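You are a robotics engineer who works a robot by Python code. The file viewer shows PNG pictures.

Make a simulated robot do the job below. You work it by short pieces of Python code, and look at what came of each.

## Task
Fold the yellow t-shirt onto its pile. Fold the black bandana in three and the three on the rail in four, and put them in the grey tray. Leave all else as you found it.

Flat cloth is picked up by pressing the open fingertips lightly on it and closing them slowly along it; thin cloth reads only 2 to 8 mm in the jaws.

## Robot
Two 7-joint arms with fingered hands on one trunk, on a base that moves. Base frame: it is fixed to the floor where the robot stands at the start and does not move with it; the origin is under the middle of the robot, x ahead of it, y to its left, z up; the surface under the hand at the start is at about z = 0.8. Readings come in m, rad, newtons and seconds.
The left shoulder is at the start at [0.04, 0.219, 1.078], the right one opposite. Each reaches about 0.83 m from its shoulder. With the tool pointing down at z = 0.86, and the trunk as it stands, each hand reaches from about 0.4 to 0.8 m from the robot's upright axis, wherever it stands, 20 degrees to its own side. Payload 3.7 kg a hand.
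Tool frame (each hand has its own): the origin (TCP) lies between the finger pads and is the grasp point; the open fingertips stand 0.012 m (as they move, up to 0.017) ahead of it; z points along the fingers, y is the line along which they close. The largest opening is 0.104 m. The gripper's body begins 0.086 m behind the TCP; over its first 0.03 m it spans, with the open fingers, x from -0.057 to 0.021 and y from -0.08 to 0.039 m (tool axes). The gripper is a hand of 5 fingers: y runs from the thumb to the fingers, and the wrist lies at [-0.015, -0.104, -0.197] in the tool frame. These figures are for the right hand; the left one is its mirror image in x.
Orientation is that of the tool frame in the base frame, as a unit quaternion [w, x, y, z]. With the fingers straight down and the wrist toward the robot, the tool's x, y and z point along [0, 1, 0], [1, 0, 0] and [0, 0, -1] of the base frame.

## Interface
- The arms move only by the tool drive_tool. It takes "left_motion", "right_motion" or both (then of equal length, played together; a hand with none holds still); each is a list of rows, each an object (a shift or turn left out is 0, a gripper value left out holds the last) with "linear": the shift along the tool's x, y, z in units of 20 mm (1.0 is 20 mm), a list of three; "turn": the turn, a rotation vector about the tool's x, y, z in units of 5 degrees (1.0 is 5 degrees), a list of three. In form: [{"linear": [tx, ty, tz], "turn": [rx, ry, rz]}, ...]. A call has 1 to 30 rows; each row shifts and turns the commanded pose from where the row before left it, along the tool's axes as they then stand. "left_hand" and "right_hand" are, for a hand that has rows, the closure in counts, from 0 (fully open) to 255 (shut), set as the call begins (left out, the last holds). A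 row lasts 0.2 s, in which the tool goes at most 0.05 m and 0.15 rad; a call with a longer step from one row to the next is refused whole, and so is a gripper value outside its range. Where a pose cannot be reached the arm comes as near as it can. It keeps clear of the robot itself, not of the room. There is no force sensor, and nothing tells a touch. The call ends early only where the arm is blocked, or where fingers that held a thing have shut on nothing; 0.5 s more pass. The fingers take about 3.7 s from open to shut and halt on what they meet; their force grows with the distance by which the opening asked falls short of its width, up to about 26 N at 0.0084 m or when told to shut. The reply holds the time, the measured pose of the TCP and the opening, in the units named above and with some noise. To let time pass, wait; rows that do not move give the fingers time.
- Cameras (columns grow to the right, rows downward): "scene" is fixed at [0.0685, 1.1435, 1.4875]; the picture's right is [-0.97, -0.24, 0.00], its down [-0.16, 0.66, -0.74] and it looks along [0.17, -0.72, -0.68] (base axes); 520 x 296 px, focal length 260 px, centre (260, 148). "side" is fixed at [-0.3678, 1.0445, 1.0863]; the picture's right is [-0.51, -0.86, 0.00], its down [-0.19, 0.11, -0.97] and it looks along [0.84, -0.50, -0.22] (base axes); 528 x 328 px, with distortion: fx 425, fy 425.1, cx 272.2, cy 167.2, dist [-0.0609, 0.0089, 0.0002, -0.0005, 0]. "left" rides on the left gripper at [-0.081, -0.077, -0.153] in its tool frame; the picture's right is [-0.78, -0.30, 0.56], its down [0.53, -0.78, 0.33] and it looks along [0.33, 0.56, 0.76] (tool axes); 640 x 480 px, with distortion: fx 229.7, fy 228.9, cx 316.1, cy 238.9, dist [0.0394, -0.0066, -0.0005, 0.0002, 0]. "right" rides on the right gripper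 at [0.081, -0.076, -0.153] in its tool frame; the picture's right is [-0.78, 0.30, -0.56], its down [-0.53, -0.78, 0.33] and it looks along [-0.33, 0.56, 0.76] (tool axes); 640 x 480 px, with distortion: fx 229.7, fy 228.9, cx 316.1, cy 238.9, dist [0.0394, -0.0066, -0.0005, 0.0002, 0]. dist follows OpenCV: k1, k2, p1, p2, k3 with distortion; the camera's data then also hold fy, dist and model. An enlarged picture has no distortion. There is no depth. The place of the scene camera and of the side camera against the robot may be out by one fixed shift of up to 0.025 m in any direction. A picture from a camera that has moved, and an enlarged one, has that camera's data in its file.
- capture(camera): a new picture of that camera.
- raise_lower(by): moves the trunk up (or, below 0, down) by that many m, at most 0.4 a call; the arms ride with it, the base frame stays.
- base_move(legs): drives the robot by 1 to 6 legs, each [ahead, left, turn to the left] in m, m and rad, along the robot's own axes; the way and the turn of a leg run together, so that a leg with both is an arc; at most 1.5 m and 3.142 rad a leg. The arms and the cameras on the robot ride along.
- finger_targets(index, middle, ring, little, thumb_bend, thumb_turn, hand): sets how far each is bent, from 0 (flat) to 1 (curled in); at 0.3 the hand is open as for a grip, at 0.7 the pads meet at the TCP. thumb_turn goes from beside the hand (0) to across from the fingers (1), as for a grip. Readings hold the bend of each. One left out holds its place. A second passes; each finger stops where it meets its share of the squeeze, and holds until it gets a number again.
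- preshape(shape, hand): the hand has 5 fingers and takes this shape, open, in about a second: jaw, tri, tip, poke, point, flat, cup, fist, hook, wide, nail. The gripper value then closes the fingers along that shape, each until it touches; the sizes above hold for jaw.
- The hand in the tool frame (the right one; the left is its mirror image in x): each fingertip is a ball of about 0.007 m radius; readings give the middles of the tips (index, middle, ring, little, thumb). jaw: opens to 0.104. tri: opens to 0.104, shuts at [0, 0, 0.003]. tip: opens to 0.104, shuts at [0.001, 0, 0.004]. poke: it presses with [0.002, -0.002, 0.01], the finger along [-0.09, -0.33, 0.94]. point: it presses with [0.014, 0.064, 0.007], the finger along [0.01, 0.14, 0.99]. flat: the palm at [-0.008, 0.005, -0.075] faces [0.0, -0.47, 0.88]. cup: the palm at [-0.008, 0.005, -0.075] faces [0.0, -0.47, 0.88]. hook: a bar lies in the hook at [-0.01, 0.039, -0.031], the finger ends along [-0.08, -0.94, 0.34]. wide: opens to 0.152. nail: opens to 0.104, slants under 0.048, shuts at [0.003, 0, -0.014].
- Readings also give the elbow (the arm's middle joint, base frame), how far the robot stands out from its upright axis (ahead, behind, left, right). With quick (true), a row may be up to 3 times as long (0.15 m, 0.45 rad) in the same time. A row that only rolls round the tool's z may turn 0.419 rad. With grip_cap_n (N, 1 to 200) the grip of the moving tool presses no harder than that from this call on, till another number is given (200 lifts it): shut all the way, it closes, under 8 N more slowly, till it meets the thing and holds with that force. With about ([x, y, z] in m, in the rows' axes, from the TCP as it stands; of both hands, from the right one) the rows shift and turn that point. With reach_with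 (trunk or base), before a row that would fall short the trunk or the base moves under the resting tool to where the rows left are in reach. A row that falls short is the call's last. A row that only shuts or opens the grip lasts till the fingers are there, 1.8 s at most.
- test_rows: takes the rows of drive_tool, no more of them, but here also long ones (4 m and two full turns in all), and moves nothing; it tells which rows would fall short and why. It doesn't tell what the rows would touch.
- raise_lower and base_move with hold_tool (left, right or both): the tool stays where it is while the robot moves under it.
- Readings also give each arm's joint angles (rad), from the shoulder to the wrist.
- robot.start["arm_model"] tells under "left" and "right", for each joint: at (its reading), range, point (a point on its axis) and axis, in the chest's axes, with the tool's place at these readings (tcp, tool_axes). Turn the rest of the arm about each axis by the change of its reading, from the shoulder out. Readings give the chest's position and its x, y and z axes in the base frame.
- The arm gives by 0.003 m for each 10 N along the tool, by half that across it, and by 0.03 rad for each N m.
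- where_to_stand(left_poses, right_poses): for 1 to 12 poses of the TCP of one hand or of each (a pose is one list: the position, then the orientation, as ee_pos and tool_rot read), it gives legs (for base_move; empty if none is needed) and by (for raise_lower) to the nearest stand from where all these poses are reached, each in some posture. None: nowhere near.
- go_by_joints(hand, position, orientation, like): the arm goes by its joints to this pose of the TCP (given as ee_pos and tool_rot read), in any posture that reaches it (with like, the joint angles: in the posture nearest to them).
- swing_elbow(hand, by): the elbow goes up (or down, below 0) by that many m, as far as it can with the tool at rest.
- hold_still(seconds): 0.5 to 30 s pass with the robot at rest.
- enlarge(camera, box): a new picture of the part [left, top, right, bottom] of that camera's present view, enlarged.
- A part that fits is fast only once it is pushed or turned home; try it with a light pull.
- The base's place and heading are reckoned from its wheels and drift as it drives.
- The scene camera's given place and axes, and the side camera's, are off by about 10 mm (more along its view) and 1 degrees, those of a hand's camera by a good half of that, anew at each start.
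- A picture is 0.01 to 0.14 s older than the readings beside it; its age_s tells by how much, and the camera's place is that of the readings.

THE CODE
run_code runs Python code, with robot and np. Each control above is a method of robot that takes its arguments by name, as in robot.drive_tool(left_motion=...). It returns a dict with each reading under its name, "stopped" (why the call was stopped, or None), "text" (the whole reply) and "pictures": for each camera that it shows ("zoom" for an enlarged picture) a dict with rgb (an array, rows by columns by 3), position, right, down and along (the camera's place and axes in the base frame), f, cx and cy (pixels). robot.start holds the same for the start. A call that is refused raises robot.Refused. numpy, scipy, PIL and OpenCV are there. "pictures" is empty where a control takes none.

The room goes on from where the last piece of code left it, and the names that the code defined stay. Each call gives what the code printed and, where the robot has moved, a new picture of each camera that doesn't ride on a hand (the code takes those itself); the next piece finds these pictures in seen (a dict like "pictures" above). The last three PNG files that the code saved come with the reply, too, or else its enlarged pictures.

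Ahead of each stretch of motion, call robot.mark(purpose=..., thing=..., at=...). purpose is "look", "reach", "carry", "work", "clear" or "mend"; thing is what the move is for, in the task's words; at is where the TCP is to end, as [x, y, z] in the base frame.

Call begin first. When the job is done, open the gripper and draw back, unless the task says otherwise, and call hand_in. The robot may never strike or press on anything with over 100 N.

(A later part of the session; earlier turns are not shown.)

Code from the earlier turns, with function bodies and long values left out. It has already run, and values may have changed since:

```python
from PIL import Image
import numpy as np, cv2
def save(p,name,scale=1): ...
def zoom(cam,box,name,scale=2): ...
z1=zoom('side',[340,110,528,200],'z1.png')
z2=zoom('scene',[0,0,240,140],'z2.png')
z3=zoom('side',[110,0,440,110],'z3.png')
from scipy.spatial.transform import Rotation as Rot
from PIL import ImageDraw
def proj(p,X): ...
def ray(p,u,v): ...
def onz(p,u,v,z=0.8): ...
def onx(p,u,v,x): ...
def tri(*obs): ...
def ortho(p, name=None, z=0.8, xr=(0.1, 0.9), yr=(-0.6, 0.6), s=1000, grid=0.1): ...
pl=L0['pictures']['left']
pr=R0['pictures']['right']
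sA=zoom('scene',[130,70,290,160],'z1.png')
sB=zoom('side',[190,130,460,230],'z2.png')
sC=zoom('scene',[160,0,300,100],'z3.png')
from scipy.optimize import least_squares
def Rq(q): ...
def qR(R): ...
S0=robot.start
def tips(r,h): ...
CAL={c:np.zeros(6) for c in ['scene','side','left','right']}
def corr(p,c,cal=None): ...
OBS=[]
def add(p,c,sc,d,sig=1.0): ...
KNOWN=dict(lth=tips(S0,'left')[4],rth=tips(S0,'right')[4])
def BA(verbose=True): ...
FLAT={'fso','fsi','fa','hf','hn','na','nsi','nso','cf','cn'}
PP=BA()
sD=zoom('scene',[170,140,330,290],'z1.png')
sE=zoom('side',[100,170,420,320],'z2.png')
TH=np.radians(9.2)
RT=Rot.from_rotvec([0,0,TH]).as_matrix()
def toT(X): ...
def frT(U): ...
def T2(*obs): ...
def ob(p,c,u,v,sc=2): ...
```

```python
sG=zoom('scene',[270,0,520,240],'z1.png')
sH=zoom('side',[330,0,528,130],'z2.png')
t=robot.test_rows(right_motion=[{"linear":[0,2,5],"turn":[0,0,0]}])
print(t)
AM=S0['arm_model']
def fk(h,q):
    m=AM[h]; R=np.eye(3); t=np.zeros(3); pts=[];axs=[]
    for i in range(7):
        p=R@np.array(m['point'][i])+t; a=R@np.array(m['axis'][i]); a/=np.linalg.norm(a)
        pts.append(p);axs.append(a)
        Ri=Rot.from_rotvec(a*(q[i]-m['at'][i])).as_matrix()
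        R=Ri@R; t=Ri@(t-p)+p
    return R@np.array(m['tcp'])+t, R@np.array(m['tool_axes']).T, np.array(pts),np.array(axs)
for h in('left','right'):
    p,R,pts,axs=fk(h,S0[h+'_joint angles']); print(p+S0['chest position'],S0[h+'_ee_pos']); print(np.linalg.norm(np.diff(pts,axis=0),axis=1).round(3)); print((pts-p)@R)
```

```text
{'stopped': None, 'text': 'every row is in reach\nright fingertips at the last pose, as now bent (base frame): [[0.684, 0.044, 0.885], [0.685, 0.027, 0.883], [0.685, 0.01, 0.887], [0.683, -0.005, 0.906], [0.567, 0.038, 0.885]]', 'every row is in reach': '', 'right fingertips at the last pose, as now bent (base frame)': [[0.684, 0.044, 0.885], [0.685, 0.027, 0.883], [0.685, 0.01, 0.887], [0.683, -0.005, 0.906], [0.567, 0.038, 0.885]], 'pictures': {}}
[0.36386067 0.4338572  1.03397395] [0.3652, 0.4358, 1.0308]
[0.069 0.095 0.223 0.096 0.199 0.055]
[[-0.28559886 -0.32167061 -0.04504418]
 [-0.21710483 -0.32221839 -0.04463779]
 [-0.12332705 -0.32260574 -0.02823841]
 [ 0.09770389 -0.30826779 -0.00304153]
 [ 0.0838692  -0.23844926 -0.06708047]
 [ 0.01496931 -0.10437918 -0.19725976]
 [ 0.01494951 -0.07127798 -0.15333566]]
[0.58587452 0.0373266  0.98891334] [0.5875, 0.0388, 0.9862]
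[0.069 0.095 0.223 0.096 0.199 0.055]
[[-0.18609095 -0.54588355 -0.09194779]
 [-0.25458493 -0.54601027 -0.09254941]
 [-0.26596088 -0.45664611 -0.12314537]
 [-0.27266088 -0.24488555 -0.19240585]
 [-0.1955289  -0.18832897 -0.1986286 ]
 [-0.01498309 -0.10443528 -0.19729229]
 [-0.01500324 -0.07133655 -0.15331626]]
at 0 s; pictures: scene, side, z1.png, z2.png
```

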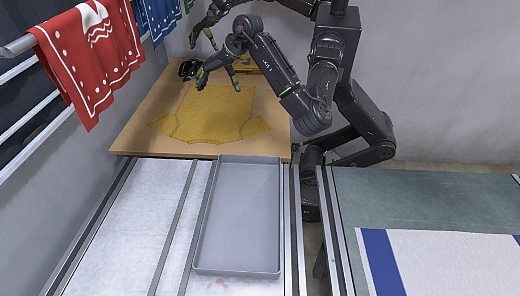

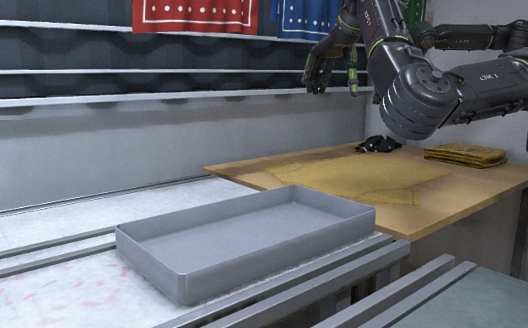

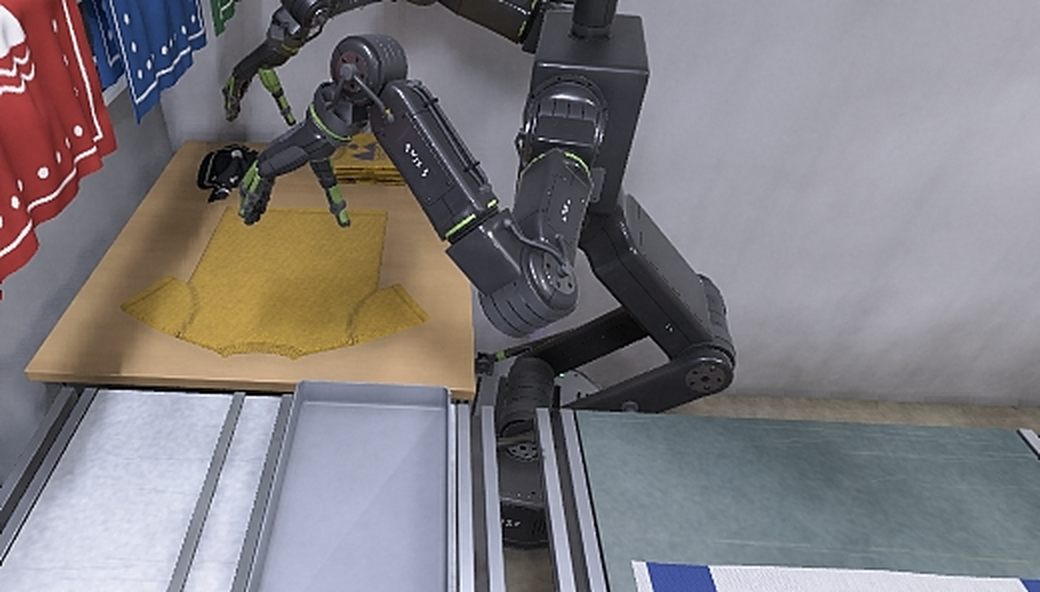

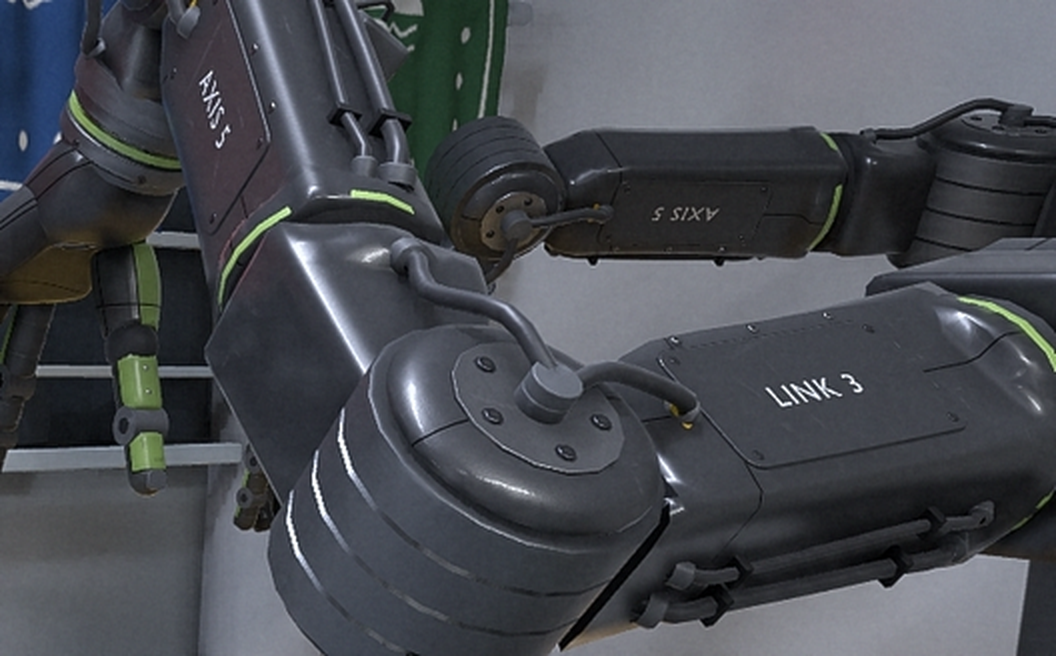

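```python
def planeint(a,b):
    (o1,d1),(o2,d2)=ray(*a),ray(*b)
    A=np.array([d1[:2],-d2[:2]]).T; s=np.linalg.solve(A,(o2-o1)[:2]); return toT(o1+s[0]*d1),toT(o2+s[1]*d2)
print('corner',planeint(ob(sC,'scene',140,290),ob(sB,'side',680,120)))
print('corner',planeint(ob(sC,'scene',140,290),ob(pr,'right',650,300,1.5)))
def onu(p,u,v,U):
    o,d=ray(p,u,v); o=o@RT; d=d@RT; return (o+d*(U-o[0])/d[0]).round(4)
def onv(p,u,v,V):
    o,d=ray(p,u,v); o=o@RT; d=d@RT; return (o+d*(V-o[1])/d[1]).round(4)
print('rail end right',onu(*ob(sH,'side',525,13),0.62),'green edge',onu(*ob(sH,'side',507,5),0.62))
print('rail left end',[onu(*ob(z2,'scene',30,220),U) for U in (0.61,0.62,0.63)], onu(*ob(z2,'scene',130,165),0.62))
print('green corner',onu(*ob(z2,'scene',786,63),0.61),'blue r',onu(*ob(z2,'scene',772,78),0.61))
for z_ in (0.03,0.1,0.2): print('base',z_,toT(onz(*ob(sG,'scene',525,545),z_)),toT(onz(*ob(sG,'scene',525,505),z_)))
print('floor/wall',toT(onz(*ob(sG,'scene',800,405),0)),toT(onz(*ob(sG,'scene',1000,415),0)))
print('green bench',toT(onz(*ob(sG,'scene',540,409),0.8)),toT(onz(*ob(sG,'scene',1020,432),0.8)))
print('leg',toT(onz(*ob(sD,'scene',785,545),0)))
print('knee',onv(*ob(sG,'scene',735,370),0.1))
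print('pile',[toT(onz(*ob(sG,'scene',u,v),0.8)) for u,v in [(335,183),(405,185)]])
```

```text
corner (array([ 0.9092, -0.3677,  0.8399]), array([ 0.9092, -0.3677,  0.8464]))
corner (array([ 0.9123, -0.3746,  0.8369]), array([ 0.9123, -0.3746,  0.9131]))
rail end right [ 0.62   -0.3161  1.3194] green edge [ 0.62   -0.292   1.3221]
rail left end [array([0.61  , 0.8003, 1.3312]), array([0.62  , 0.7915, 1.3271]), array([0.63  , 0.7826, 1.323 ])] [0.62   0.7453 1.3272]
green corner [0.61   0.0498 1.1568] blue r [0.61   0.0948 1.1577]
base 0.03 [-0.0142  0.2337  0.03  ] [-0.0234  0.1132  0.03  ]
base 0.1 [-0.0014  0.2764  0.1   ] [-0.0101  0.1617  0.1   ]
base 0.2 [0.0169 0.3374 0.2   ] [0.0089 0.231  0.2   ]
floor/wall [-0.9216 -0.3409  0.    ] [-1.5256 -0.34    0.    ]
green bench [0.0888 0.4817 0.8   ] [-0.572   0.4797  0.8   ]
leg [-0.0252  0.5621  0.    ]
knee [-0.3933  0.1     0.5423]
pile [array([ 0.4743, -0.1636,  0.8   ]), array([ 0.3209, -0.1654,  0.8   ])]
at 0 s; pictures: none, as the robot has not moved
```

```python
R0_=np.array([[0,1,0],[1,0,0],[0,0,-1]],float).T
def ori(yaw=0,pitch=0,roll=0):
    """tool orientation in the table frame; yaw + = fingers to the left, pitch + = tips lean forward, roll about closing line"""
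    return Rot.from_rotvec([0,0,np.radians(yaw)]).as_matrix()@R0_@Rot.from_rotvec([-np.radians(pitch),0,0]).as_matrix()@Rot.from_rotvec([0,np.radians(roll),0]).as_matrix()
LIM=np.array(AM['left']['range'])
def ik(h,p,R,q0,iters=60,pull=0.15):
    q=np.array(q0,float); mid=LIM.mean(1); half=(LIM[:,1]-LIM[:,0])/2
    for it in range(iters):
        P,Rr,pts,axs=fk(h,q)
        e=np.r_[p-P,0.3*Rot.from_matrix(R@Rr.T).as_rotvec()]
        J=np.vstack([np.cross(axs,P-pts).T,0.3*axs.T])
        Jp=J.T@np.linalg.inv(J@J.T+1e-4*np.eye(6))
        s=(q-mid)/half; g=-pull*np.sign(s)*np.clip(np.abs(s)-0.7,0,1)
        dq=Jp@e+(np.eye(7)-Jp@J)@g
        dq*=min(1,0.3/max(1e-9,np.abs(dq).max()))
        q=np.clip(q+dq,LIM[:,0],LIM[:,1])
        if np.linalg.norm(e)<2e-4 and it>3: break
    P,Rr,pts,axs=fk(h,q)
    return q,np.linalg.norm(np.r_[p-P,0.3*Rot.from_matrix(R@Rr.T).as_rotvec()]),pts
def simpath(h,poses,base,q0,show=True):
    # base=(u,v,heading rel table,chest z)
    Rb=Rot.from_rotvec([0,0,np.radians(base[2])]).as_matrix(); c=np.array([base[0],base[1],base[3]])
    q=np.array(q0); P,Rr,_,_=fk(h,q)
    for p,R in poses:
        pc=Rb.T@(np.array(p)-c); Rc=Rb.T@R
        rv=Rot.from_matrix(Rr.T@Rc).as_rotvec(); n=int(max(np.linalg.norm(pc-P)/0.04,np.linalg.norm(rv)/0.15))+1
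        for k in range(1,n+1):
            q,e,pts=ik(h,P+(pc-P)*k/n,Rr@Rot.from_rotvec(rv*k/n).as_matrix(),q,iters=15)
        P,Rr=pc,Rc
        if show: print(h,np.round(p,3),'err %.3f'%e,'q',q.round(2),'elb',(Rb@pts[3]+c).round(2),'wr',(Rb@pts[5]+c).round(2))
    return q
qL=S0['left_joint angles'];qR_=S0['right_joint angles']
for base in [(0.03,0.15,0,1.077),(0.0,0.15,-9,1.077)]:
    print(base)
    a=simpath('left',[((0.735,0.293,0.815),ori(0,0)),((0.6,0.293,0.92),ori(0,20)),((0.46,0.293,0.82),ori(0,35))],base,qL)
    b=simpath('right',[((0.655,-0.025,0.815),ori(0,0)),((0.6,-0.025,0.87),ori(0,20)),((0.54,-0.025,0.82),ori(0,35))],base,qR_)
for base in [(-0.1,0.15,0,1.077),(-0.1,0.15,0,1.15)]:
    print(base)
    simpath('left',[((0.29,0.285,0.815),ori(0,0)),((0.43,0.285,0.92),ori(0,-10)),((0.57,0.285,0.82),ori(0,-20))],base,a)
    simpath('right',[((0.375,-0.025,0.815),ori(0,0)),((0.43,-0.025,0.87),ori(0,-10)),((0.49,-0.025,0.82),ori(0,-20))],base,b)
```

```text
(0.03, 0.15, 0, 1.077)
left [0.735 0.293 0.815] err 0.221 q [-1.15  2.57  0.83  1.12  1.52 -0.61  1.01] elb [0.32 0.53 1.18] wr [0.6  0.45 1.11]
left [0.6   0.293 0.92 ] err 0.000 q [-1.05  2.53  0.88  1.97  0.68 -0.97  1.8 ] elb [0.31 0.54 1.2 ] wr [0.43 0.31 1.07]
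left [0.46  0.293 0.82 ] err 0.122 q [-1.15  2.57  0.55  2.45 -0.07 -1.76  2.44] elb [0.32 0.53 1.17] wr [0.28 0.33 0.97]
right [ 0.655 -0.025  0.815] err 0.000 q [ 1.62  0.59 -1.87  1.43 -2.07  0.92 -2.06] elb [ 0.34 -0.23  1.09] wr [ 0.55 -0.04  1.01]
right [ 0.6   -0.025  0.87 ] err 0.000 q [ 1.66  0.82 -1.88  1.97 -2.65  1.08 -1.59] elb [ 0.3  -0.29  1.09] wr [ 0.43 -0.04  1.02]
right [ 0.54  -0.025  0.82 ] err 0.151 q [ 1.6   0.81 -2.2   2.25 -2.86  1.39 -1.13] elb [ 0.3  -0.29  1.07] wr [ 0.33 -0.03  0.93]
(0.0, 0.15, -9, 1.077)
left [0.735 0.293 0.815] err 0.156 q [-1.15  2.57  0.69  1.04  1.69 -0.56  0.9 ] elb [0.35 0.48 1.18] wr [0.62 0.4  1.1 ]
left [0.6   0.293 0.92 ] err 0.000 q [-0.93  2.39  0.7   1.99  0.67 -0.94  1.83] elb [0.3  0.53 1.21] wr [0.43 0.31 1.07]
left [0.46  0.293 0.82 ] err 0.067 q [-1.15  2.57  0.41  2.44 -0.05 -1.74  2.53] elb [0.35 0.48 1.17] wr [0.28 0.31 0.95]
right [ 0.655 -0.025  0.815] err 0.000 q [ 1.57  0.26 -1.82  1.02 -1.91  0.86 -2.33] elb [ 0.3  -0.18  1.07] wr [ 0.55 -0.04  1.01]
right [ 0.6   -0.025  0.87 ] err 0.000 q [ 1.66  0.53 -1.89  1.69 -2.57  0.93 -1.66] elb [ 0.26 -0.26  1.1 ] wr [ 0.43 -0.04  1.02]
right [ 0.54  -0.025  0.82 ] err 0.123 q [ 1.6   0.58 -2.15  2.   -2.86  1.2  -1.13] elb [ 0.25 -0.27  1.08] wr [ 0.33 -0.03  0.93]
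(-0.1, 0.15, 0, 1.077)
left [0.29  0.285 0.815] err 0.000 q [-1.07  2.56  0.73  2.38  0.74 -1.09  2.08] elb [0.19 0.53 1.2 ] wr [0.19 0.3  1.01]
left [0.43  0.285 0.92 ] err 0.013 q [-1.02  2.57  0.98  1.71  1.57 -1.01  1.14] elb [0.18 0.53 1.21] wr [0.36 0.31 1.13]
left [0.57  0.285 0.82 ] err 0.250 q [-1.15  2.57  0.89  0.92  2.01 -0.94  0.57] elb [0.19 0.53 1.18] wr [0.48 0.49 1.15]
right [ 0.375 -0.025  0.815] err 0.000 q [ 1.8   0.82 -2.09  2.1  -2.31  1.08 -1.59] elb [ 0.16 -0.29  1.12] wr [ 0.27 -0.04  1.01]
right [ 0.43  -0.025  0.87 ] err 0.000 q [ 1.88  0.71 -1.98  1.74 -1.8   1.09 -2.02] elb [ 0.18 -0.26  1.15] wr [ 0.36 -0.04  1.08]
right [ 0.49  -0.025  0.82 ] err 0.000 q [ 1.69  0.49 -1.92  1.22 -1.58  1.12 -2.39] elb [ 0.23 -0.21  1.1 ] wr [ 0.46 -0.04  1.04]
(-0.1, 0.15, 0, 1.15)
left [0.29  0.285 0.815] err 0.076 q [-1.15  2.57  0.63  2.3   0.49 -1.11  2.25] elb [0.19 0.53 1.25] wr [0.2  0.32 1.05]
left [0.43  0.285 0.92 ] err 0.021 q [-1.15  2.57  0.93  1.72  1.39 -0.92  1.27] elb [0.19 0.53 1.25] wr [0.36 0.32 1.14]
left [0.57  0.285 0.82 ] err 0.293 q [-1.15  2.57  0.78  0.96  2.03 -0.77  0.61] elb [0.19 0.53 1.25] wr [0.48 0.49 1.2 ]
right [ 0.375 -0.025  0.815] err 0.000 q [ 1.62  0.77 -2.13  2.01 -2.52  1.02 -1.48] elb [ 0.18 -0.28  1.15] wr [ 0.27 -0.04  1.01]
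right [ 0.43  -0.025  0.87 ] err 0.000 q [ 1.75  0.68 -2.04  1.72 -1.95  0.98 -1.93] elb [ 0.19 -0.26  1.19] wr [ 0.36 -0.04  1.08]
right [ 0.49  -0.025  0.82 ] err 0.000 q [ 1.56  0.46 -1.95  1.16 -1.64  0.99 -2.37] elb [ 0.23 -0.2   1.14] wr [ 0.46 -0.04  1.04]
at 0 s; pictures: none, as the robot has not moved
```

```python
def wrap(a): return (a+np.pi)%(2*np.pi)-np.pi
def rotv(a,t): return Rot.from_rotvec(np.array(a)*t).as_matrix()
def sp1(a,u,v):
    u=u-a*(a@u);v=v-a*(a@v); return np.arctan2(a@np.cross(u,v),u@v)
def dav(a1,a2,a3,R):
    # R = r(a1,t1) r(a2,t2) r(a3,t3)
    d=a1@R@a3; c0=(a1@a2)*(a2@a3); A=a1@a3-c0; B=a1@np.cross(a2,a3)
    n=np.hypot(A,B); out=[]
    x=np.clip((d-c0)/n,-1,1)
    for s in(1,-1):
        t2=np.arctan2(B,A)+s*np.arccos(x); R2=rotv(a2,t2)
        t1=sp1(a1,R2@a3,R@a3); R3=(rotv(a1,t1)@R2).T@R; t3=sp1(a3,a2,R3@a2)
        out.append((t1,t2,t3))
    return out
GEO={}
for h in('left','right'):
    m=AM[h]; ax=[np.array(a)/np.linalg.norm(a) for a in m['axis']]; pt=[np.array(p) for p in m['point']]
    GEO[h]=dict(ax=ax,S=pt[1],E=pt[3],W=pt[5],R0=np.array(m['tool_axes']).T,at=np.array(m['at']))
    GEO[h]['wt']=GEO[h]['R0'].T@(pt[5]-np.array(m['tcp']))
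def iks(h,p,R,sw):
    """sw: swivel deg, 0 = elbow straight down, 90 = outward, 180 = up. chest frame."""
    g=GEO[h];ax=g['ax'];S,E,W0=g['S'],g['E'],g['W']; W=p+R@g['wt']; D=np.linalg.norm(W-S)
    a=ax[3]; u=W0-E; v=S-E; hh=a@(u-v); up=u-a*(a@u); vp=v-a*(a@v)
    c=(up@up+vp@vp-(D*D-hh*hh))/(2*np.linalg.norm(up)*np.linalg.norm(vp))
    if abs(c)>1: return []
    t0=sp1(a,u,v); res=[]
    for s in(1,-1):
        t4=t0+s*np.arccos(c); q4=wrap(t4+g['at'][3])
        if not LIM[3,0]<=q4<=LIM[3,1]: continue
        R4=rotv(a,t4); w=E+R4@u-S; w/=np.linalg.norm(w); e=E-S; e=e-w*(w@e); e/=np.linalg.norm(e)
        n=(W-S)/D; dn=np.array([0,0,-1.])+n*n[2]; dn/=np.linalg.norm(dn); out=np.cross(n,dn)*(1 if h=='left' else -1)
        e2=dn*np.cos(np.radians(sw))+out*np.sin(np.radians(sw))
        Rs=np.stack([n,e2,np.cross(n,e2)],1)@np.stack([w,e,np.cross(w,e)],1).T
        Rw=(Rs@R4).T@R@g['R0'].T
        for s3 in dav(ax[0],ax[1],ax[2],Rs):
            for w3 in dav(ax[4],ax[5],ax[6],Rw):
                q=wrap(np.r_[s3,t4,w3]+g['at'])
                mg=np.minimum(q-LIM[:,0],LIM[:,1]-q)
                if mg.min()>=0: res.append((q,mg.min(),S+Rs@(E-S),W))
    return res
def tochest(p,R,base):
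    Rb=rotv([0,0,1],np.radians(base[2])); c=np.array([base[0],base[1],base[3]])
    return Rb.T@(np.array(p)-c),Rb.T@R,Rb,c
def scan(h,p,R,base,sws=(20,40,60,80,100,120)):
    pc,Rc,Rb,c=tochest(p,R,base); print(h,np.round(p,3),'D %.3f'%np.linalg.norm(pc+Rc@GEO[h]['wt']-GEO[h]['S']))
    for sw in sws:
        for q,mg,E,W in iks(h,pc,Rc,sw): print('   ',sw,q.round(2),'m %.2f'%mg,'E',(Rb@E+c).round(2))
base=(0.03,0.15,0,1.077)
for p,R in [((0.735,0.293,0.815),ori(0,0)),((0.46,0.293,0.82),ori(0,35))]: scan('left',p,R,base)
for p,R in [((0.655,-0.025,0.815),ori(0,0)),((0.54,-0.025,0.82),ori(0,35))]: scan('right',p,R,base)
for h in('left','right'):
    p,R,_,_=fk(h,S0[h+'_joint angles']); scan(h,p,R,(0,0,0,0))
```

```text
left [0.735 0.293 0.815] D 0.569
    20 [ 1.06  0.05 -0.37  0.88  0.2  -1.26  0.26] m 0.45 E [0.35 0.38 0.94]
    40 [ 1.13  0.17 -0.7   0.88 -2.68  1.21 -2.72] m 0.18 E [0.36 0.41 0.96]
    40 [ 1.13  0.17 -0.7   0.88  0.46 -1.21  0.42] m 0.57 E [0.36 0.41 0.96]
    60 [ 1.24  0.26 -1.04  0.88 -2.42  1.12 -2.58] m 0.42 E [0.37 0.43 0.99]
    60 [ 1.24  0.26 -1.04  0.88  0.72 -1.12  0.56] m 0.67 E [0.37 0.43 0.99]
    80 [ 1.38  0.31 -1.4   0.88 -2.16  1.01 -2.47] m 0.53 E [0.37 0.45 1.02]
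    80 [ 1.38  0.31 -1.4   0.88  0.98 -1.01  0.67] m 0.71 E [0.37 0.45 1.02]
    100 [ 1.53  0.31 -1.76  0.88 -1.9   0.87 -2.38] m 0.62 E [0.38 0.45 1.06]
    100 [ 1.53  0.31 -1.76  0.88  1.24 -0.87  0.76] m 0.71 E [0.38 0.45 1.06]
    120 [ 1.67  0.26 -2.12  0.88 -1.61  0.72 -2.34] m 0.44 E [0.38 0.43 1.1 ]
    120 [ 1.67  0.26 -2.12  0.88  1.53 -0.72  0.8 ] m 0.44 E [0.38 0.43 1.1 ]
left [0.46  0.293 0.82 ] D 0.255
    20 [-0.08  0.35 -0.47  2.42  2.72  1.12 -2.5 ] m 0.10 E [0.06 0.47 0.78]
    20 [-0.08  0.35 -0.47  2.42 -0.42 -1.12  0.64] m 0.10 E [0.06 0.47 0.78]
    40 [ 0.11  0.61 -0.71  2.42  2.69  1.26 -2.17] m 0.10 E [0.11 0.54 0.81]
    40 [ 0.11  0.61 -0.71  2.42 -0.45 -1.26  0.97] m 0.10 E [0.11 0.54 0.81]
    60 [ 0.44  0.81 -1.08  2.42  2.71  1.41 -1.86] m 0.10 E [0.18 0.58 0.87]
    60 [ 0.44  0.81 -1.08  2.42 -0.43 -1.4   1.28] m 0.10 E [0.18 0.58 0.87]
    80 [ 0.9   0.88 -1.58  2.42  2.78  1.54 -1.55] m 0.09 E [0.24 0.6  0.94]
    80 [ 0.9   0.88 -1.58  2.42 -0.37 -1.54  1.59] m 0.10 E [0.24 0.6  0.94]
    100 [ 1.36  0.8  -2.08  2.42 -0.26 -1.64  1.91] m 0.10 E [0.29 0.58 1.02]
    120 [ 1.67  0.6  -2.44  2.42 -0.13 -1.71  2.25] m 0.10 E [0.34 0.53 1.09]
right [ 0.655 -0.025  0.815] D 0.487
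    20 [ 0.79  0.17 -0.32  1.43  0.21 -1.52  0.29] m 0.49 E [ 0.31 -0.12  0.87]
    40 [ 0.9   0.37 -0.62  1.43 -2.7   1.44 -2.63] m 0.17 E [ 0.31 -0.17  0.9 ]
    40 [ 0.9   0.37 -0.62  1.43  0.45 -1.44  0.51] m 0.56 E [ 0.31 -0.17  0.9 ]
    60 [ 1.07  0.52 -0.97  1.43 -2.48  1.32 -2.42] m 0.38 E [ 0.32 -0.21  0.95]
    60 [ 1.07  0.52 -0.97  1.43  0.66 -1.32  0.72] m 0.69 E [ 0.32 -0.21  0.95]
    80 [ 1.31  0.61 -1.37  1.43 -2.28  1.15 -2.24] m 0.58 E [ 0.33 -0.24  1.01]
    80 [ 1.31  0.61 -1.37  1.43  0.86 -1.15  0.9 ] m 0.85 E [ 0.33 -0.24  1.01]
    100 [ 1.58  0.6  -1.8   1.43 -2.1   0.96 -2.08] m 0.76 E [ 0.34 -0.24  1.07]
    100 [ 1.58  0.6  -1.8   1.43  1.04 -0.96  1.06] m 0.77 E [ 0.34 -0.24  1.07]
    120 [ 1.81  0.51 -2.19  1.43 -1.93  0.75 -1.95] m 0.37 E [ 0.35 -0.21  1.13]
    120 [ 1.81  0.51 -2.19  1.43  1.21 -0.75  1.19] m 0.37 E [ 0.35 -0.21  1.13]
right [ 0.54  -0.025  0.82 ] D 0.315
    20 [ 0.09  0.29 -0.31  2.19 -0.2  -1.02  0.49] m 0.32 E [ 0.12 -0.16  0.77]
    40 [ 0.22  0.56 -0.54  2.19 -0.24 -1.09  0.85] m 0.32 E [ 0.15 -0.23  0.81]
    60 [ 0.48  0.79 -0.89  2.19 -0.25 -1.17  1.19] m 0.32 E [ 0.19 -0.29  0.87]
    80 [ 0.89  0.92 -1.38  2.19 -0.23 -1.25  1.52] m 0.32 E [ 0.23 -0.31  0.95]
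    100 [ 1.37  0.89 -1.95  2.19 -0.18 -1.31  1.85] m 0.32 E [ 0.28 -0.31  1.03]
    120 [ 1.73  0.72 -2.39  2.19 -0.12 -1.36  2.18] m 0.18 E [ 0.32 -0.27  1.1 ]
left [ 0.362  0.432 -0.043] D 0.353
    40 [ 0.48  1.2   0.41  2.04 -1.81  1.93 -2.83] m 0.08 E [ 0.1   0.52 -0.08]
    40 [ 0.48  1.2   0.41  2.04  1.34 -1.93  0.31] m 0.08 E [ 0.1   0.52 -0.08]
    60 [ 2.88  1.7  -2.22  2.04 -1.63  1.63 -2.78] m 0.08 E [ 0.04  0.53 -0.03]
    60 [ 2.88  1.7  -2.22  2.04  1.51 -1.63  0.36] m 0.08 E [ 0.04  0.53 -0.03]
    60 [-0.26  1.44  0.92  2.04 -1.63  1.63 -2.78] m 0.22 E [ 0.04  0.53 -0.03]
    60 [-0.26  1.44  0.92  2.04  1.51 -1.63  0.36] m 0.38 E [ 0.04  0.53 -0.03]
    80 [ 1.    1.79 -0.55  2.04 -1.46  1.32 -2.79] m 0.21 E [-0.    0.53  0.05]
    80 [ 1.    1.79 -0.55  2.04  1.68 -1.32  0.35] m 0.47 E [-0.    0.53  0.05]
    100 [ 0.62  2.05 -0.39  2.04 -1.27  1.02 -2.86] m 0.15 E [-0.03  0.5   0.13]
    100 [ 0.62  2.05 -0.39  2.04  1.87 -1.02  0.29] m 0.47 E [-0.03  0.5   0.13]
    120 [ 0.42  2.31 -0.43  2.04  2.14 -0.74  0.12] m 0.25 E [-0.03  0.46  0.2 ]
right [ 0.584  0.035 -0.088] D 0.513
    20 [ 1.19 -0.27 -0.47  1.28  0.04 -1.88  0.55] m 0.13 E [ 0.33 -0.13 -0.09]
    40 [ 1.31 -0.1  -0.74  1.28 -2.76  1.83 -2.37] m 0.10 E [ 0.35 -0.18 -0.07]
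    40 [ 1.31 -0.1  -0.74  1.28  0.38 -1.83  0.77] m 0.18 E [ 0.35 -0.18 -0.07]
    60 [ 1.46  0.03 -1.02  1.28 -2.45  1.72 -2.18] m 0.29 E [ 0.36 -0.21 -0.02]
    60 [ 1.46  0.03 -1.02  1.28  0.69 -1.72  0.96] m 0.29 E [ 0.36 -0.21 -0.02]
    80 [ 1.65  0.11 -1.32  1.28 -2.16  1.56 -2.04] m 0.45 E [ 0.35 -0.24  0.03]
    80 [ 1.65  0.11 -1.32  1.28  0.98 -1.56  1.11] m 0.45 E [ 0.35 -0.24  0.03]
    100 [ 1.85  0.13 -1.63  1.28 -1.9   1.37 -1.94] m 0.53 E [ 0.34 -0.24  0.09]
    100 [ 1.85  0.13 -1.63  1.28  1.24 -1.37  1.2 ] m 0.53 E [ 0.34 -0.24  0.09]
    120 [ 2.04  0.08 -1.93  1.28 -1.64  1.15 -1.9 ] m 0.49 E [ 0.32 -0.23  0.14]
    120 [ 2.04  0.08 -1.93  1.28  1.51 -1.15  1.25] m 0.49 E [ 0.32 -0.23  0.14]
at 0 s; pictures: none, as the robot has not moved
```

```python
def scanN(h,p,R,base,sws=(40,60,80,100,120)):
    pc,Rc,Rb,c=tochest(p,R,base); print(h,np.round(p,3),'D %.3f'%np.linalg.norm(pc+Rc@GEO[h]['wt']-GEO[h]['S']))
    for sw in sws:
        for q,mg,E,W in iks(h,pc,Rc,sw):
            if q[5]<0 and q[1]<1.57: print('   ',sw,q.round(2),'m %.2f'%mg,'E',(Rb@E+c).round(2))
base=(-0.08,0.15,0,1.077)
for p,R in [((0.295,0.285,0.815),ori(0,0)),((0.295,0.285,0.815),ori(15,0)),((0.54,0.285,0.83),ori(0,-20))]: scanN('left',p,R,base)
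for p,R in [((0.358,-0.01,0.815),ori(90,0)),((0.358,-0.01,0.815),ori(90,0,25)),((0.50,-0.01,0.825),ori(90,0,-10))]: scanN('right',p,R,base)
print(ori(90,0,25).round(2))
def jpath(h,q0,q1,base,n=8):
    _,_,Rb,c=tochest([0,0,0],np.eye(3),base)
    for s in np.linspace(0,1,n+1):
        p,R,pts,_=fk(h,np.array(q0)*(1-s)+np.array(q1)*s); print('  ',round(s,2),'tcp',(Rb@p+c).round(2),'wr',(Rb@pts[5]+c).round(2),'E',(Rb@pts[3]+c).round(2))
def qof(h,p,R,base,sw):
    pc,Rc,Rb,c=tochest(p,R,base)
    s=[q for q,mg,E,W in iks(h,pc,Rc,sw) if q[5]<0 and q[1]<1.57]; return s[0] if s else None
q1=qof('left',(0.295,0.285,0.89),ori(0,0),base,70); print(q1); jpath('left',qL,q1,base)
q2=qof('right',(0.358,-0.01,0.89),ori(90,0),base,70); print(q2); jpath('right',qR_,q2,base)
```

```text
left [0.295 0.285 0.815] D 0.250
    40 [ 0.46  0.51 -0.66  2.43  0.29 -1.94  0.88] m 0.07 E [0.1  0.51 0.83]
    60 [ 0.74  0.73 -0.97  2.43  0.48 -1.81  1.21] m 0.08 E [0.13 0.57 0.9 ]
    80 [ 1.16  0.85 -1.42  2.43  0.62 -1.63  1.5 ] m 0.08 E [0.17 0.59 0.99]
    100 [ 1.62  0.81 -1.92  2.43  0.7  -1.43  1.76] m 0.08 E [0.19 0.58 1.08]
    120 [ 1.98  0.65 -2.32  2.43  0.72 -1.2   2.03] m 0.08 E [0.2  0.55 1.17]
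left [0.295 0.285 0.815] D 0.259
    80 [ 1.2   0.74 -1.48  2.4   0.64 -1.84  1.78] m 0.11 E [0.19 0.57 0.99]
    100 [ 1.62  0.7  -1.91  2.4   0.78 -1.62  2.04] m 0.11 E [0.21 0.56 1.08]
    120 [ 1.95  0.54 -2.26  2.4   0.86 -1.37  2.27] m 0.11 E [0.22 0.52 1.17]
left [0.54  0.285 0.83 ] D 0.555
    40 [ 1.16  0.19 -0.69  0.99  0.62 -1.65  0.44] m 0.36 E [0.25 0.41 0.97]
    60 [ 1.28  0.29 -1.03  0.99  0.92 -1.53  0.56] m 0.48 E [0.26 0.44 1.  ]
    80 [ 1.44  0.35 -1.39  0.99  1.22 -1.38  0.64] m 0.63 E [0.26 0.46 1.04]
    100 [ 1.61  0.35 -1.76  0.99  1.51 -1.21  0.68] m 0.75 E [0.26 0.46 1.09]
    120 [ 1.76  0.29 -2.12  0.99  1.82 -1.04  0.66] m 0.45 E [0.26 0.44 1.13]
right [ 0.358 -0.01   0.815] D 0.422
    40 [ 0.67  0.56 -0.42  1.75  1.38 -1.71 -0.85] m 0.29 E [ 0.14 -0.23  0.87]
    60 [ 0.86  0.78 -0.78  1.75  1.59 -1.44 -0.82] m 0.57 E [ 0.15 -0.28  0.93]
    80 [ 1.19  0.91 -1.26  1.75  1.82 -1.16 -0.86] m 0.76 E [ 0.15 -0.31  1.  ]
    100 [ 1.61  0.92 -1.84  1.75  2.09 -0.91 -0.98] m 0.73 E [ 0.17 -0.31  1.08]
    120 [ 1.95  0.79 -2.33  1.75  2.48 -0.7  -1.24] m 0.23 E [ 0.18 -0.29  1.15]
right [ 0.358 -0.01   0.815] D 0.506
    40 [ 0.86  0.46 -0.54  1.32  1.55 -1.92 -0.76] m 0.09 E [ 0.19 -0.2   0.9 ]
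    60 [ 1.01  0.61 -0.9   1.32  1.82 -1.7  -0.79] m 0.31 E [ 0.19 -0.24  0.95]
    80 [ 1.25  0.7  -1.33  1.32  2.09 -1.49 -0.87] m 0.51 E [ 0.2  -0.26  1.  ]
    100 [ 1.52  0.71 -1.78  1.32  2.38 -1.32 -1.01] m 0.48 E [ 0.21 -0.26  1.06]
    120 [ 1.75  0.62 -2.21  1.32  2.71 -1.19 -1.2 ] m 0.15 E [ 0.22 -0.24  1.11]
right [ 0.5   -0.01   0.825] D 0.527
    40 [ 0.99  0.43 -0.57  1.2   1.31 -1.55 -1.2 ] m 0.46 E [ 0.21 -0.19  0.93]
    60 [ 1.13  0.56 -0.93  1.2   1.59 -1.35 -1.17] m 0.66 E [ 0.21 -0.23  0.97]
    80 [ 1.34  0.64 -1.35  1.2   1.88 -1.15 -1.21] m 0.86 E [ 0.22 -0.25  1.02]
    100 [ 1.58  0.64 -1.78  1.2   2.22 -0.96 -1.31] m 0.64 E [ 0.22 -0.25  1.07]
    120 [ 1.79  0.57 -2.2   1.2   2.63 -0.83 -1.51] m 0.24 E [ 0.23 -0.23  1.13]
[[-0.91  0.   -0.42]
 [ 0.    1.    0.  ]
 [ 0.42  0.   -0.91]]
[ 1.14300684  0.77402724 -1.07422841  2.46402777  0.84206812 -1.86711452
  1.38267303]
   0.0 tcp [0.28 0.58 1.03] wr [0.18 0.6  1.23] E [-0.03  0.68  1.04]
   0.12 tcp [0.29 0.56 0.99] wr [0.2  0.58 1.2 ] E [-0.01  0.68  1.01]
   0.25 tcp [0.3  0.53 0.96] wr [0.21 0.55 1.17] E [0.01 0.67 0.99]
   0.38 tcp [0.3  0.49 0.93] wr [0.23 0.52 1.14] E [0.03 0.66 0.98]
   0.5 tcp [0.31 0.45 0.92] wr [0.23 0.47 1.12] E [0.06 0.65 0.96]
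   0.62 tcp [0.31 0.4  0.9 ] wr [0.23 0.43 1.11] E [0.09 0.63 0.96]
   0.75 tcp [0.31 0.36 0.9 ] wr [0.23 0.38 1.1 ] E [0.12 0.61 0.96]
   0.88 tcp [0.3  0.32 0.89] wr [0.21 0.34 1.1 ] E [0.15 0.6  0.97]
   1.0 tcp [0.3  0.28 0.89] wr [0.19 0.3  1.09] E [0.18 0.58 0.99]
[ 1.19128291  0.87425407 -1.02062811  1.77431135  1.8158482  -1.38511142
 -0.74133967]
   0.0 tcp [0.5  0.19 0.99] wr [0.4  0.17 1.19] E [ 0.26 -0.09  1.18]
   0.12 tcp [0.44 0.28 1.  ] wr [0.41 0.14 1.17] E [ 0.26 -0.12  1.15]
   0.25 tcp [0.42 0.32 1.09] wr [0.41 0.1  1.16] E [ 0.26 -0.15  1.12]
   0.38 tcp [0.47 0.28 1.18] wr [0.41 0.07 1.14] E [ 0.26 -0.18  1.1 ]
   0.5 tcp [0.55 0.19 1.2 ] wr [0.41 0.03 1.13] E [ 0.25 -0.21  1.07]
   0.62 tcp [0.61 0.1  1.13] wr [ 0.41 -0.01  1.12] E [ 0.23 -0.23  1.05]
   0.75 tcp [0.59 0.03 1.01] wr [ 0.4  -0.04  1.11] E [ 0.21 -0.26  1.03]
   0.88 tcp [0.5  0.01 0.92] wr [ 0.39 -0.08  1.1 ] E [ 0.19 -0.28  1.02]
   1.0 tcp [ 0.36 -0.01  0.89] wr [ 0.37 -0.11  1.09] E [ 0.16 -0.3   1.01]
at 0 s; pictures: none, as the robot has not moved
```

```python
LAST=dict(S0); CMD={}
def meas(h,r=None):
    r=r or LAST; return np.array(r[h+'_ee_pos'])@RT, RT.T@Rq(r[h+'_tool_rot'])
def ypr(R):
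    y=R[:,1]; yaw=np.degrees(np.arctan2(y[1],y[0])); pitch=np.degrees(np.arcsin(np.clip(y[2],-1,1)))
    M=ori(yaw,pitch).T@R; return np.round([yaw,pitch,np.degrees(np.arctan2(M[0,2],M[0,0]))],1)
def upd(r,reset=(),show=True):
    LAST.update({k:v for k,v in r.items() if k!='pictures'})
    for h in reset: CMD[h]=meas(h)
    if show: status()
    return r
def status():
    r=LAST
    b=r['robot x, y, heading']
    print('t',r['t'],'stopped',r['stopped'],'base',toT([b[0],b[1],0])[:2],round(np.degrees(b[2]-TH),1),'chest z',r['chest position'][2])
    for h in('left','right'):
        p,R=meas(h); print(' ',h,p.round(4),ypr(R),'d_cmd',((p-CMD[h][0])*1000).round(1),'w',r[h+'_gripper_width'],'elb',toT(r[h+'_elbow']).round(2),'q',np.round(r[h+'_joint angles'],2))
for h in('left','right'): CMD[h]=meas(h)
def curbase():
    c=toT(LAST['chest position']); return (c[0],c[1],np.degrees(LAST['robot x, y, heading'][2]-TH),c[2])
def mark(purpose,thing,at): robot.mark(purpose=purpose,thing=thing,at=[float(x) for x in frT(at).round(3)])
def legto(u,v,hd=0):
    b=LAST['robot x, y, heading']; tgt=frT([u,v,0]); th=TH+np.radians(hd)-b[2]
    d=rotv([0,0,1],-(b[2]+th/2))@(tgt-np.array([b[0],b[1],0]))/np.sinc(th/2/np.pi)
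    return [float(d[0]),float(d[1]),float(th)]
mark('reach','yellow t-shirt',(0.358,-0.01,0.89))
leg=legto(-0.08,0.18); print(leg)
r=robot.base_move(legs=[leg]); upd(r,('left','right')); print(r['text'])
```

```text
[-0.09350090617921793, 0.1701637560995811, 0.16157029118347832]
t 2.1 stopped None base [-0.0813  0.1829] -0.4 chest z 1.0772
  left [0.285  0.6171 1.0299] [-0.4 -0.3 -0.1] d_cmd [0. 0. 0.] w 0.1036 elb [-0.02  0.71  1.04] q [ 0.02  1.4   0.69  2.04  1.48 -1.69  0.36]
  right [0.5066 0.2204 0.9865] [0.  0.  0.2] d_cmd [0. 0. 0.] w 0.1036 elb [ 0.26 -0.06  1.18] q [ 1.9   0.12 -1.71  1.28 -1.83  1.31 -1.92]
t: 2.1
left_ee_pos: [0.1827, 0.6547, 1.0299]
left_tool_rot: [-0.001, 0.651, 0.759, -0.003]
left_gripper_width: 0.1036
left_shape: jaw
left_bend: [0.3, 0.3, 0.3, 0.3, 0.3, 0.97]
left_fingertips: [[-0.006, 0.058, 0.0033], [0.0116, 0.059, 0.0044], [0.0282, 0.0603, 0.0004], [0.0433, 0.0563, -0.0193], [-0.0004, -0.0593, 0.0018]]
left_joint angles: [0.021, 1.401, 0.689, 2.042, 1.478, -1.686, 0.356]
left_elbow: [-0.1381, 0.701, 1.037]
right_ee_pos: [0.4648, 0.2986, 0.9865]
right_tool_rot: [-0.001, 0.648, 0.762, 0.001]
right_gripper_width: 0.1036
right_shape: jaw
right_bend: [0.3, 0.3, 0.3, 0.3, 0.3, 0.97]
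right_fingertips: [[0.0057, 0.0585, 0.0035], [-0.0114, 0.0593, 0.0038], [-0.0277, 0.0591, 0.0], [-0.043, 0.0573, -0.0193], [0.0004, -0.0592, 0.0021]]
right_joint angles: [1.901, 0.119, -1.712, 1.279, -1.826, 1.311, -1.922]
right_elbow: [0.2669, -0.014, 1.1779]
trunk travel left (down, up): [-0.315, 0.157]
robot x, y, heading: [-0.1095, 0.1675, 0.154]
stands out: [0.66, 0.39, 0.6, 0.3]
chest position: [-0.107, 0.1684, 1.0772]
chest axes: [[0.987, 0.1604, -0.0009], [-0.1604, 0.987, -0.0033], [0.0003, 0.0034, 1.0]]
at 2 s; pictures: scene, side
```

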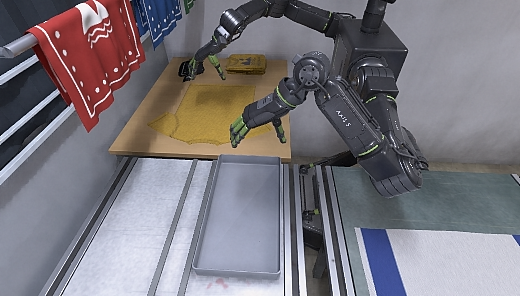

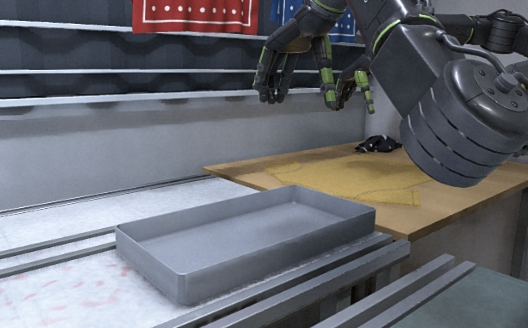

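```python
def cap(c): return corr(robot.capture(camera=c)['pictures'][c],c)
def zc(c,box): return corr(robot.enlarge(camera=c,box=box)['pictures']['zoom'],c)
def orthoT(p,name=None,z=0.801,ur=(0.15,0.9),vr=(-0.4,0.5),s=1100,grid=0.05,pts=()):
    us=ur[1]-(np.arange(int((ur[1]-ur[0])*s))+0.5)/s; vs=vr[1]-(np.arange(int((vr[1]-vr[0])*s))+0.5)/s
    V,U=np.meshgrid(vs,us); P=np.stack([U,V,np.full_like(U,z)],-1)@RT.T
    uv=(np.nan_to_num(proj(p,P),nan=-10)-0.5).astype(np.float32)
    im=cv2.remap(p['rgb'],uv[...,0],uv[...,1],cv2.INTER_CUBIC)
    I=Image.fromarray(im); d=ImageDraw.Draw(I,'RGBA')
    if grid:
        for x in np.arange(np.ceil(ur[0]/grid)*grid,ur[1]+1e-6,grid):
            v=(ur[1]-x)*s; d.line([(0,v),(I.width,v)],fill=(0,255,255,45)); d.text((2,v+1),'%.2f'%x,fill=(255,255,255,255))
        for y in np.arange(np.ceil(vr[0]/grid)*grid,vr[1]+1e-6,grid):
            u=(vr[1]-y)*s; d.line([(u,0),(u,I.height)],fill=(0,255,255,45)); d.text((u+2,I.height-12),'%.2f'%y,fill=(255,255,255,255))
    for a in pts:
        x,y=(vr[1]-a[1])*s,(ur[1]-a[0])*s; d.ellipse([x-3,y-3,x+3,y+3],outline=(255,0,0,255))
    if name: I.save(name)
    return I
pp=zc('scene',[205,40,285,86]); save(pp,'a.png',2)
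r1=cap('right'); l1=cap('left')
SH=[toT(PP[k]) for k in FLAT]
orthoT(r1,'b.png',pts=SH); orthoT(l1,'c.png',pts=SH)
```

```text
at 2 s; pictures: a.png, b.png, c.png
```

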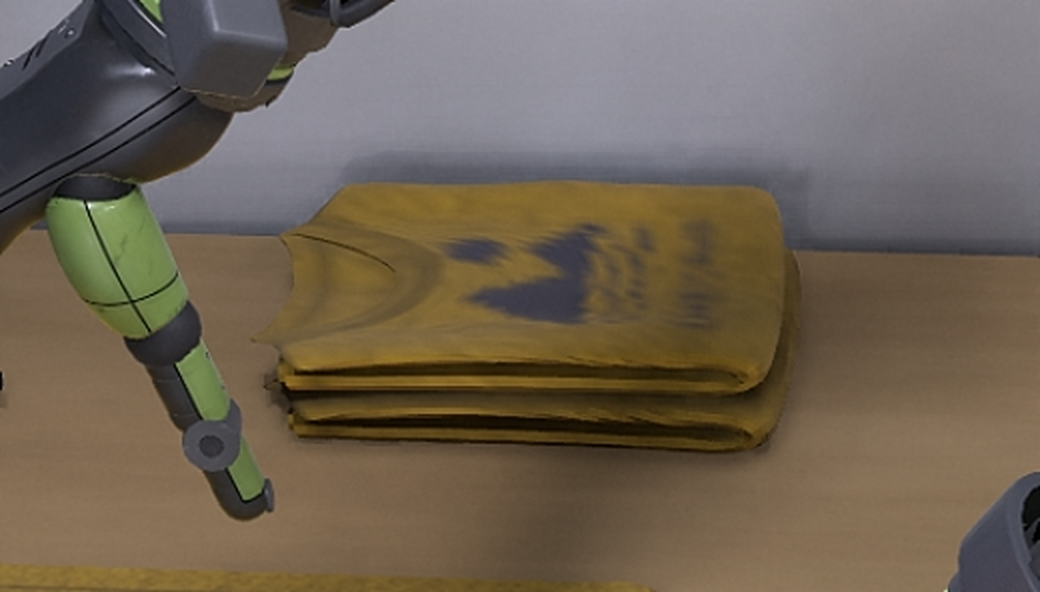

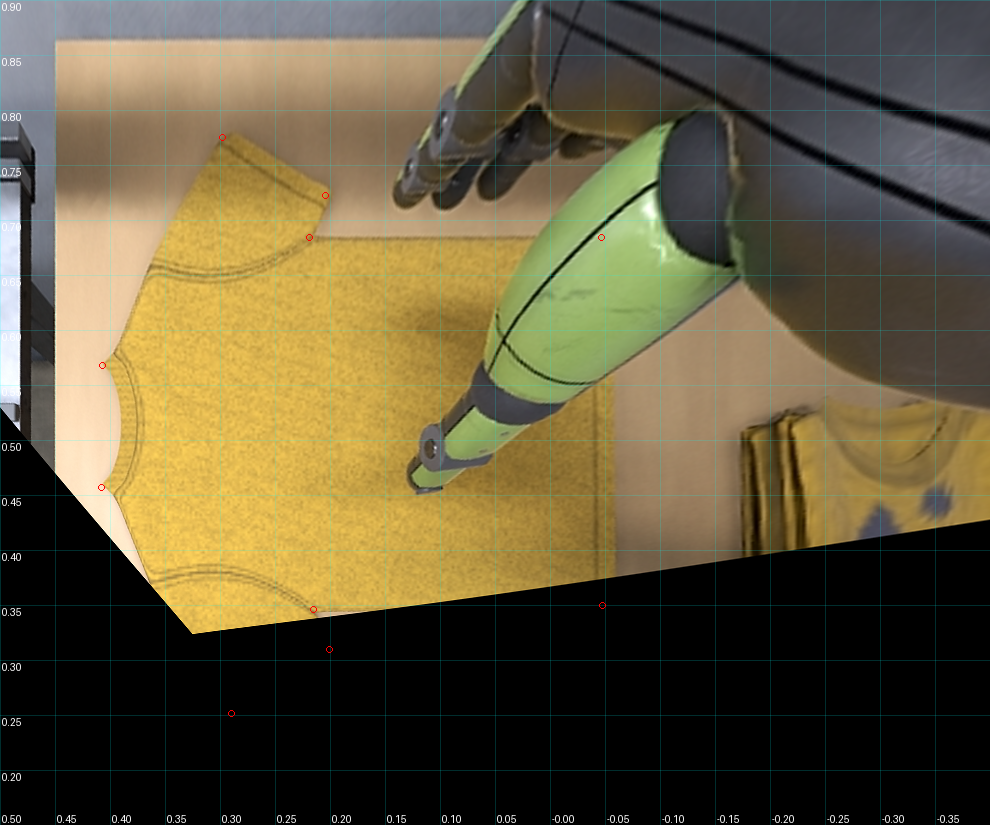

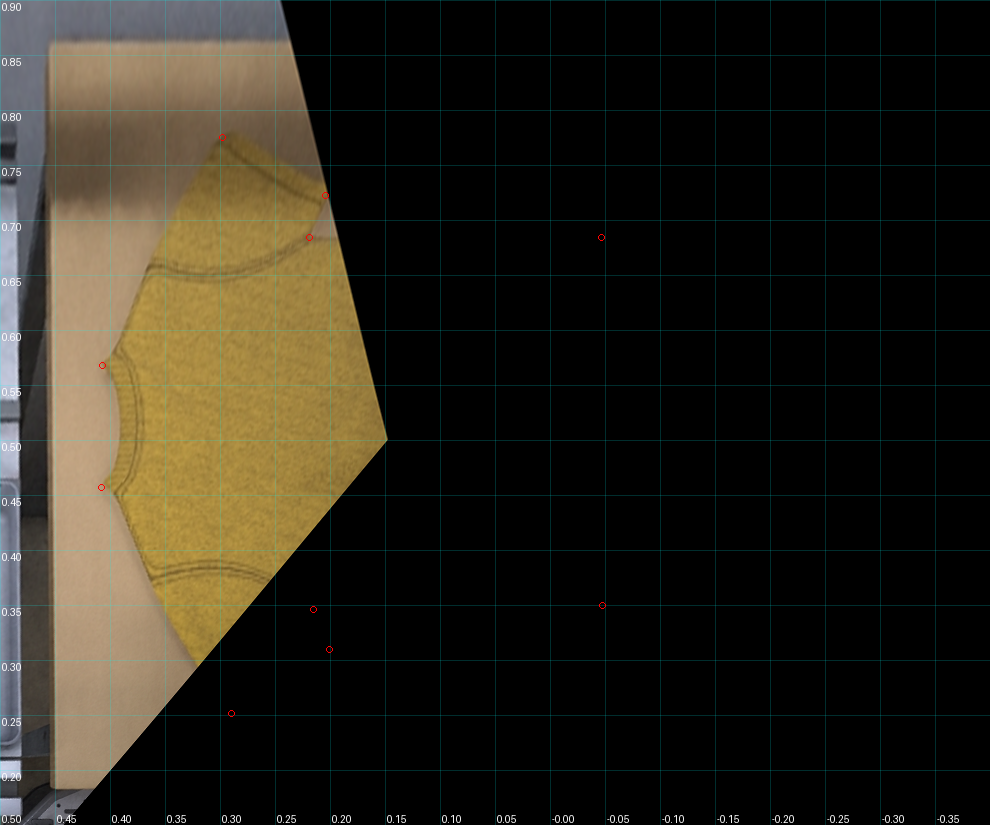

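```python
def gbj(h,p,R,sw=70):
    like=qof(h,p,R,curbase(),sw)
    r=robot.go_by_joints(hand=h,position=[float(x) for x in frT(p)],orientation=qR(RT@R),like=[float(x) for x in like])
    return upd(r,(h,))
print(qof('right',(0.358,-0.015,0.885),ori(90,0),curbase(),60))
jpath('right',LAST['right_joint angles'],qof('right',(0.358,-0.015,0.885),ori(90,0),curbase(),60),curbase())
try:
    r=gbj('right',(0.358,-0.015,0.885),ori(90,0),60); print(r['text'][:300])
except robot.Refused as e: print('REF',e)
```

```text
[ 0.98994314  0.85542466 -0.73349625  1.7487111   1.73954061 -1.55648525
 -0.80838059]
   0.0 tcp [0.51 0.21 0.99] wr [0.4  0.2  1.19] E [ 0.26 -0.06  1.18]
   0.12 tcp [0.44 0.32 1.01] wr [0.41 0.17 1.17] E [ 0.27 -0.09  1.14]
   0.25 tcp [0.42 0.35 1.11] wr [0.41 0.13 1.16] E [ 0.26 -0.12  1.11]
   0.38 tcp [0.48 0.3  1.21] wr [0.42 0.09 1.14] E [ 0.26 -0.14  1.08]
   0.5 tcp [0.57 0.19 1.21] wr [0.42 0.05 1.13] E [ 0.25 -0.17  1.05]
   0.62 tcp [0.62 0.08 1.13] wr [0.41 0.01 1.11] E [ 0.23 -0.2   1.02]
   0.75 tcp [0.6  0.02 1.  ] wr [ 0.41 -0.04  1.1 ] E [ 0.2  -0.22  1.  ]
   0.88 tcp [ 0.5  -0.    0.91] wr [ 0.39 -0.08  1.09] E [ 0.18 -0.25  0.98]
   1.0 tcp [ 0.36 -0.01  0.89] wr [ 0.37 -0.12  1.08] E [ 0.15 -0.27  0.97]
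t 8.3 stopped None base [-0.0813  0.183 ] -0.4 chest z 1.0776
  left [0.2856 0.6157 1.0307] [-0.4 -0.2  0.1] d_cmd [ 0.6 -1.4  0.8] w 0.1036 elb [-0.02  0.71  1.04] q [ 0.02  1.4   0.69  2.04  1.48 -1.69  0.35]
  right [ 0.3583 -0.0149  0.8853] [90.2 -0.  -0.1] d_cmd [0. 0. 0.] w 0.1036 elb [ 0.15 -0.27  0.97] q [ 0.97  0.86 -0.71  1.76  1.74 -1.56 -0.81]
t: 8.3
left_ee_pos: [0.1835, 0.6534, 1.0307]
left_tool_rot: [-0.002, 0.651, 0.759, -0.001]
left_gripper_width: 0.1036
left_shape: jaw
left_bend: [0.3, 0.3, 0.3, 0.3, 0.3, 0.97]
left_fingertips: [[-0.006, 0.058, 0.0033], [0.0116, 0.059, 0.0044], [0.0282, 0.0603, 0.0004], [0.0433, 0.0563, -0.0193], [-
at 8 s; pictures: scene, side
```

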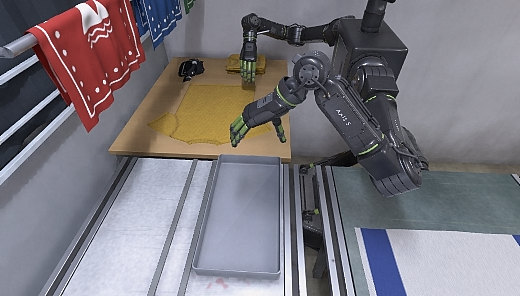

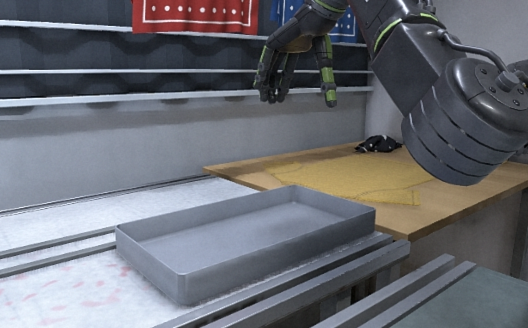

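```python
r2=cap('right')
mark('reach','yellow t-shirt sleeve',(0.295,0.285,0.9))
upd(robot.raise_lower(by=0.07),('left','right'),show=False)
r3=cap('right')
gbj('left',(0.295,0.285,0.89),ori(0,0),75)
l2=cap('left')
orthoT(r2,'a.png',pts=SH); orthoT(r3,'b.png',pts=SH); orthoT(l2,'c.png',pts=SH)
```

```text
t 14.3 stopped None base [-0.0813  0.183 ] -0.4 chest z 1.1476
  left [0.295  0.2845 0.8902] [ 0.1 -0.  -0.2] d_cmd [0. 0. 0.] w 0.1036 elb [0.19 0.59 1.04] q [ 1.12  0.7  -1.37  2.41  0.61 -1.76  1.52]
  right [ 0.3585 -0.0159  0.9549] [90.2 -0.  -0.1] d_cmd [ 0.3 -1.4  0.4] w 0.1036 elb [ 0.15 -0.27  1.04] q [ 0.97  0.86 -0.71  1.76  1.74 -1.56 -0.8 ]
at 14 s; pictures: scene, side, a.png, b.png, c.png
```

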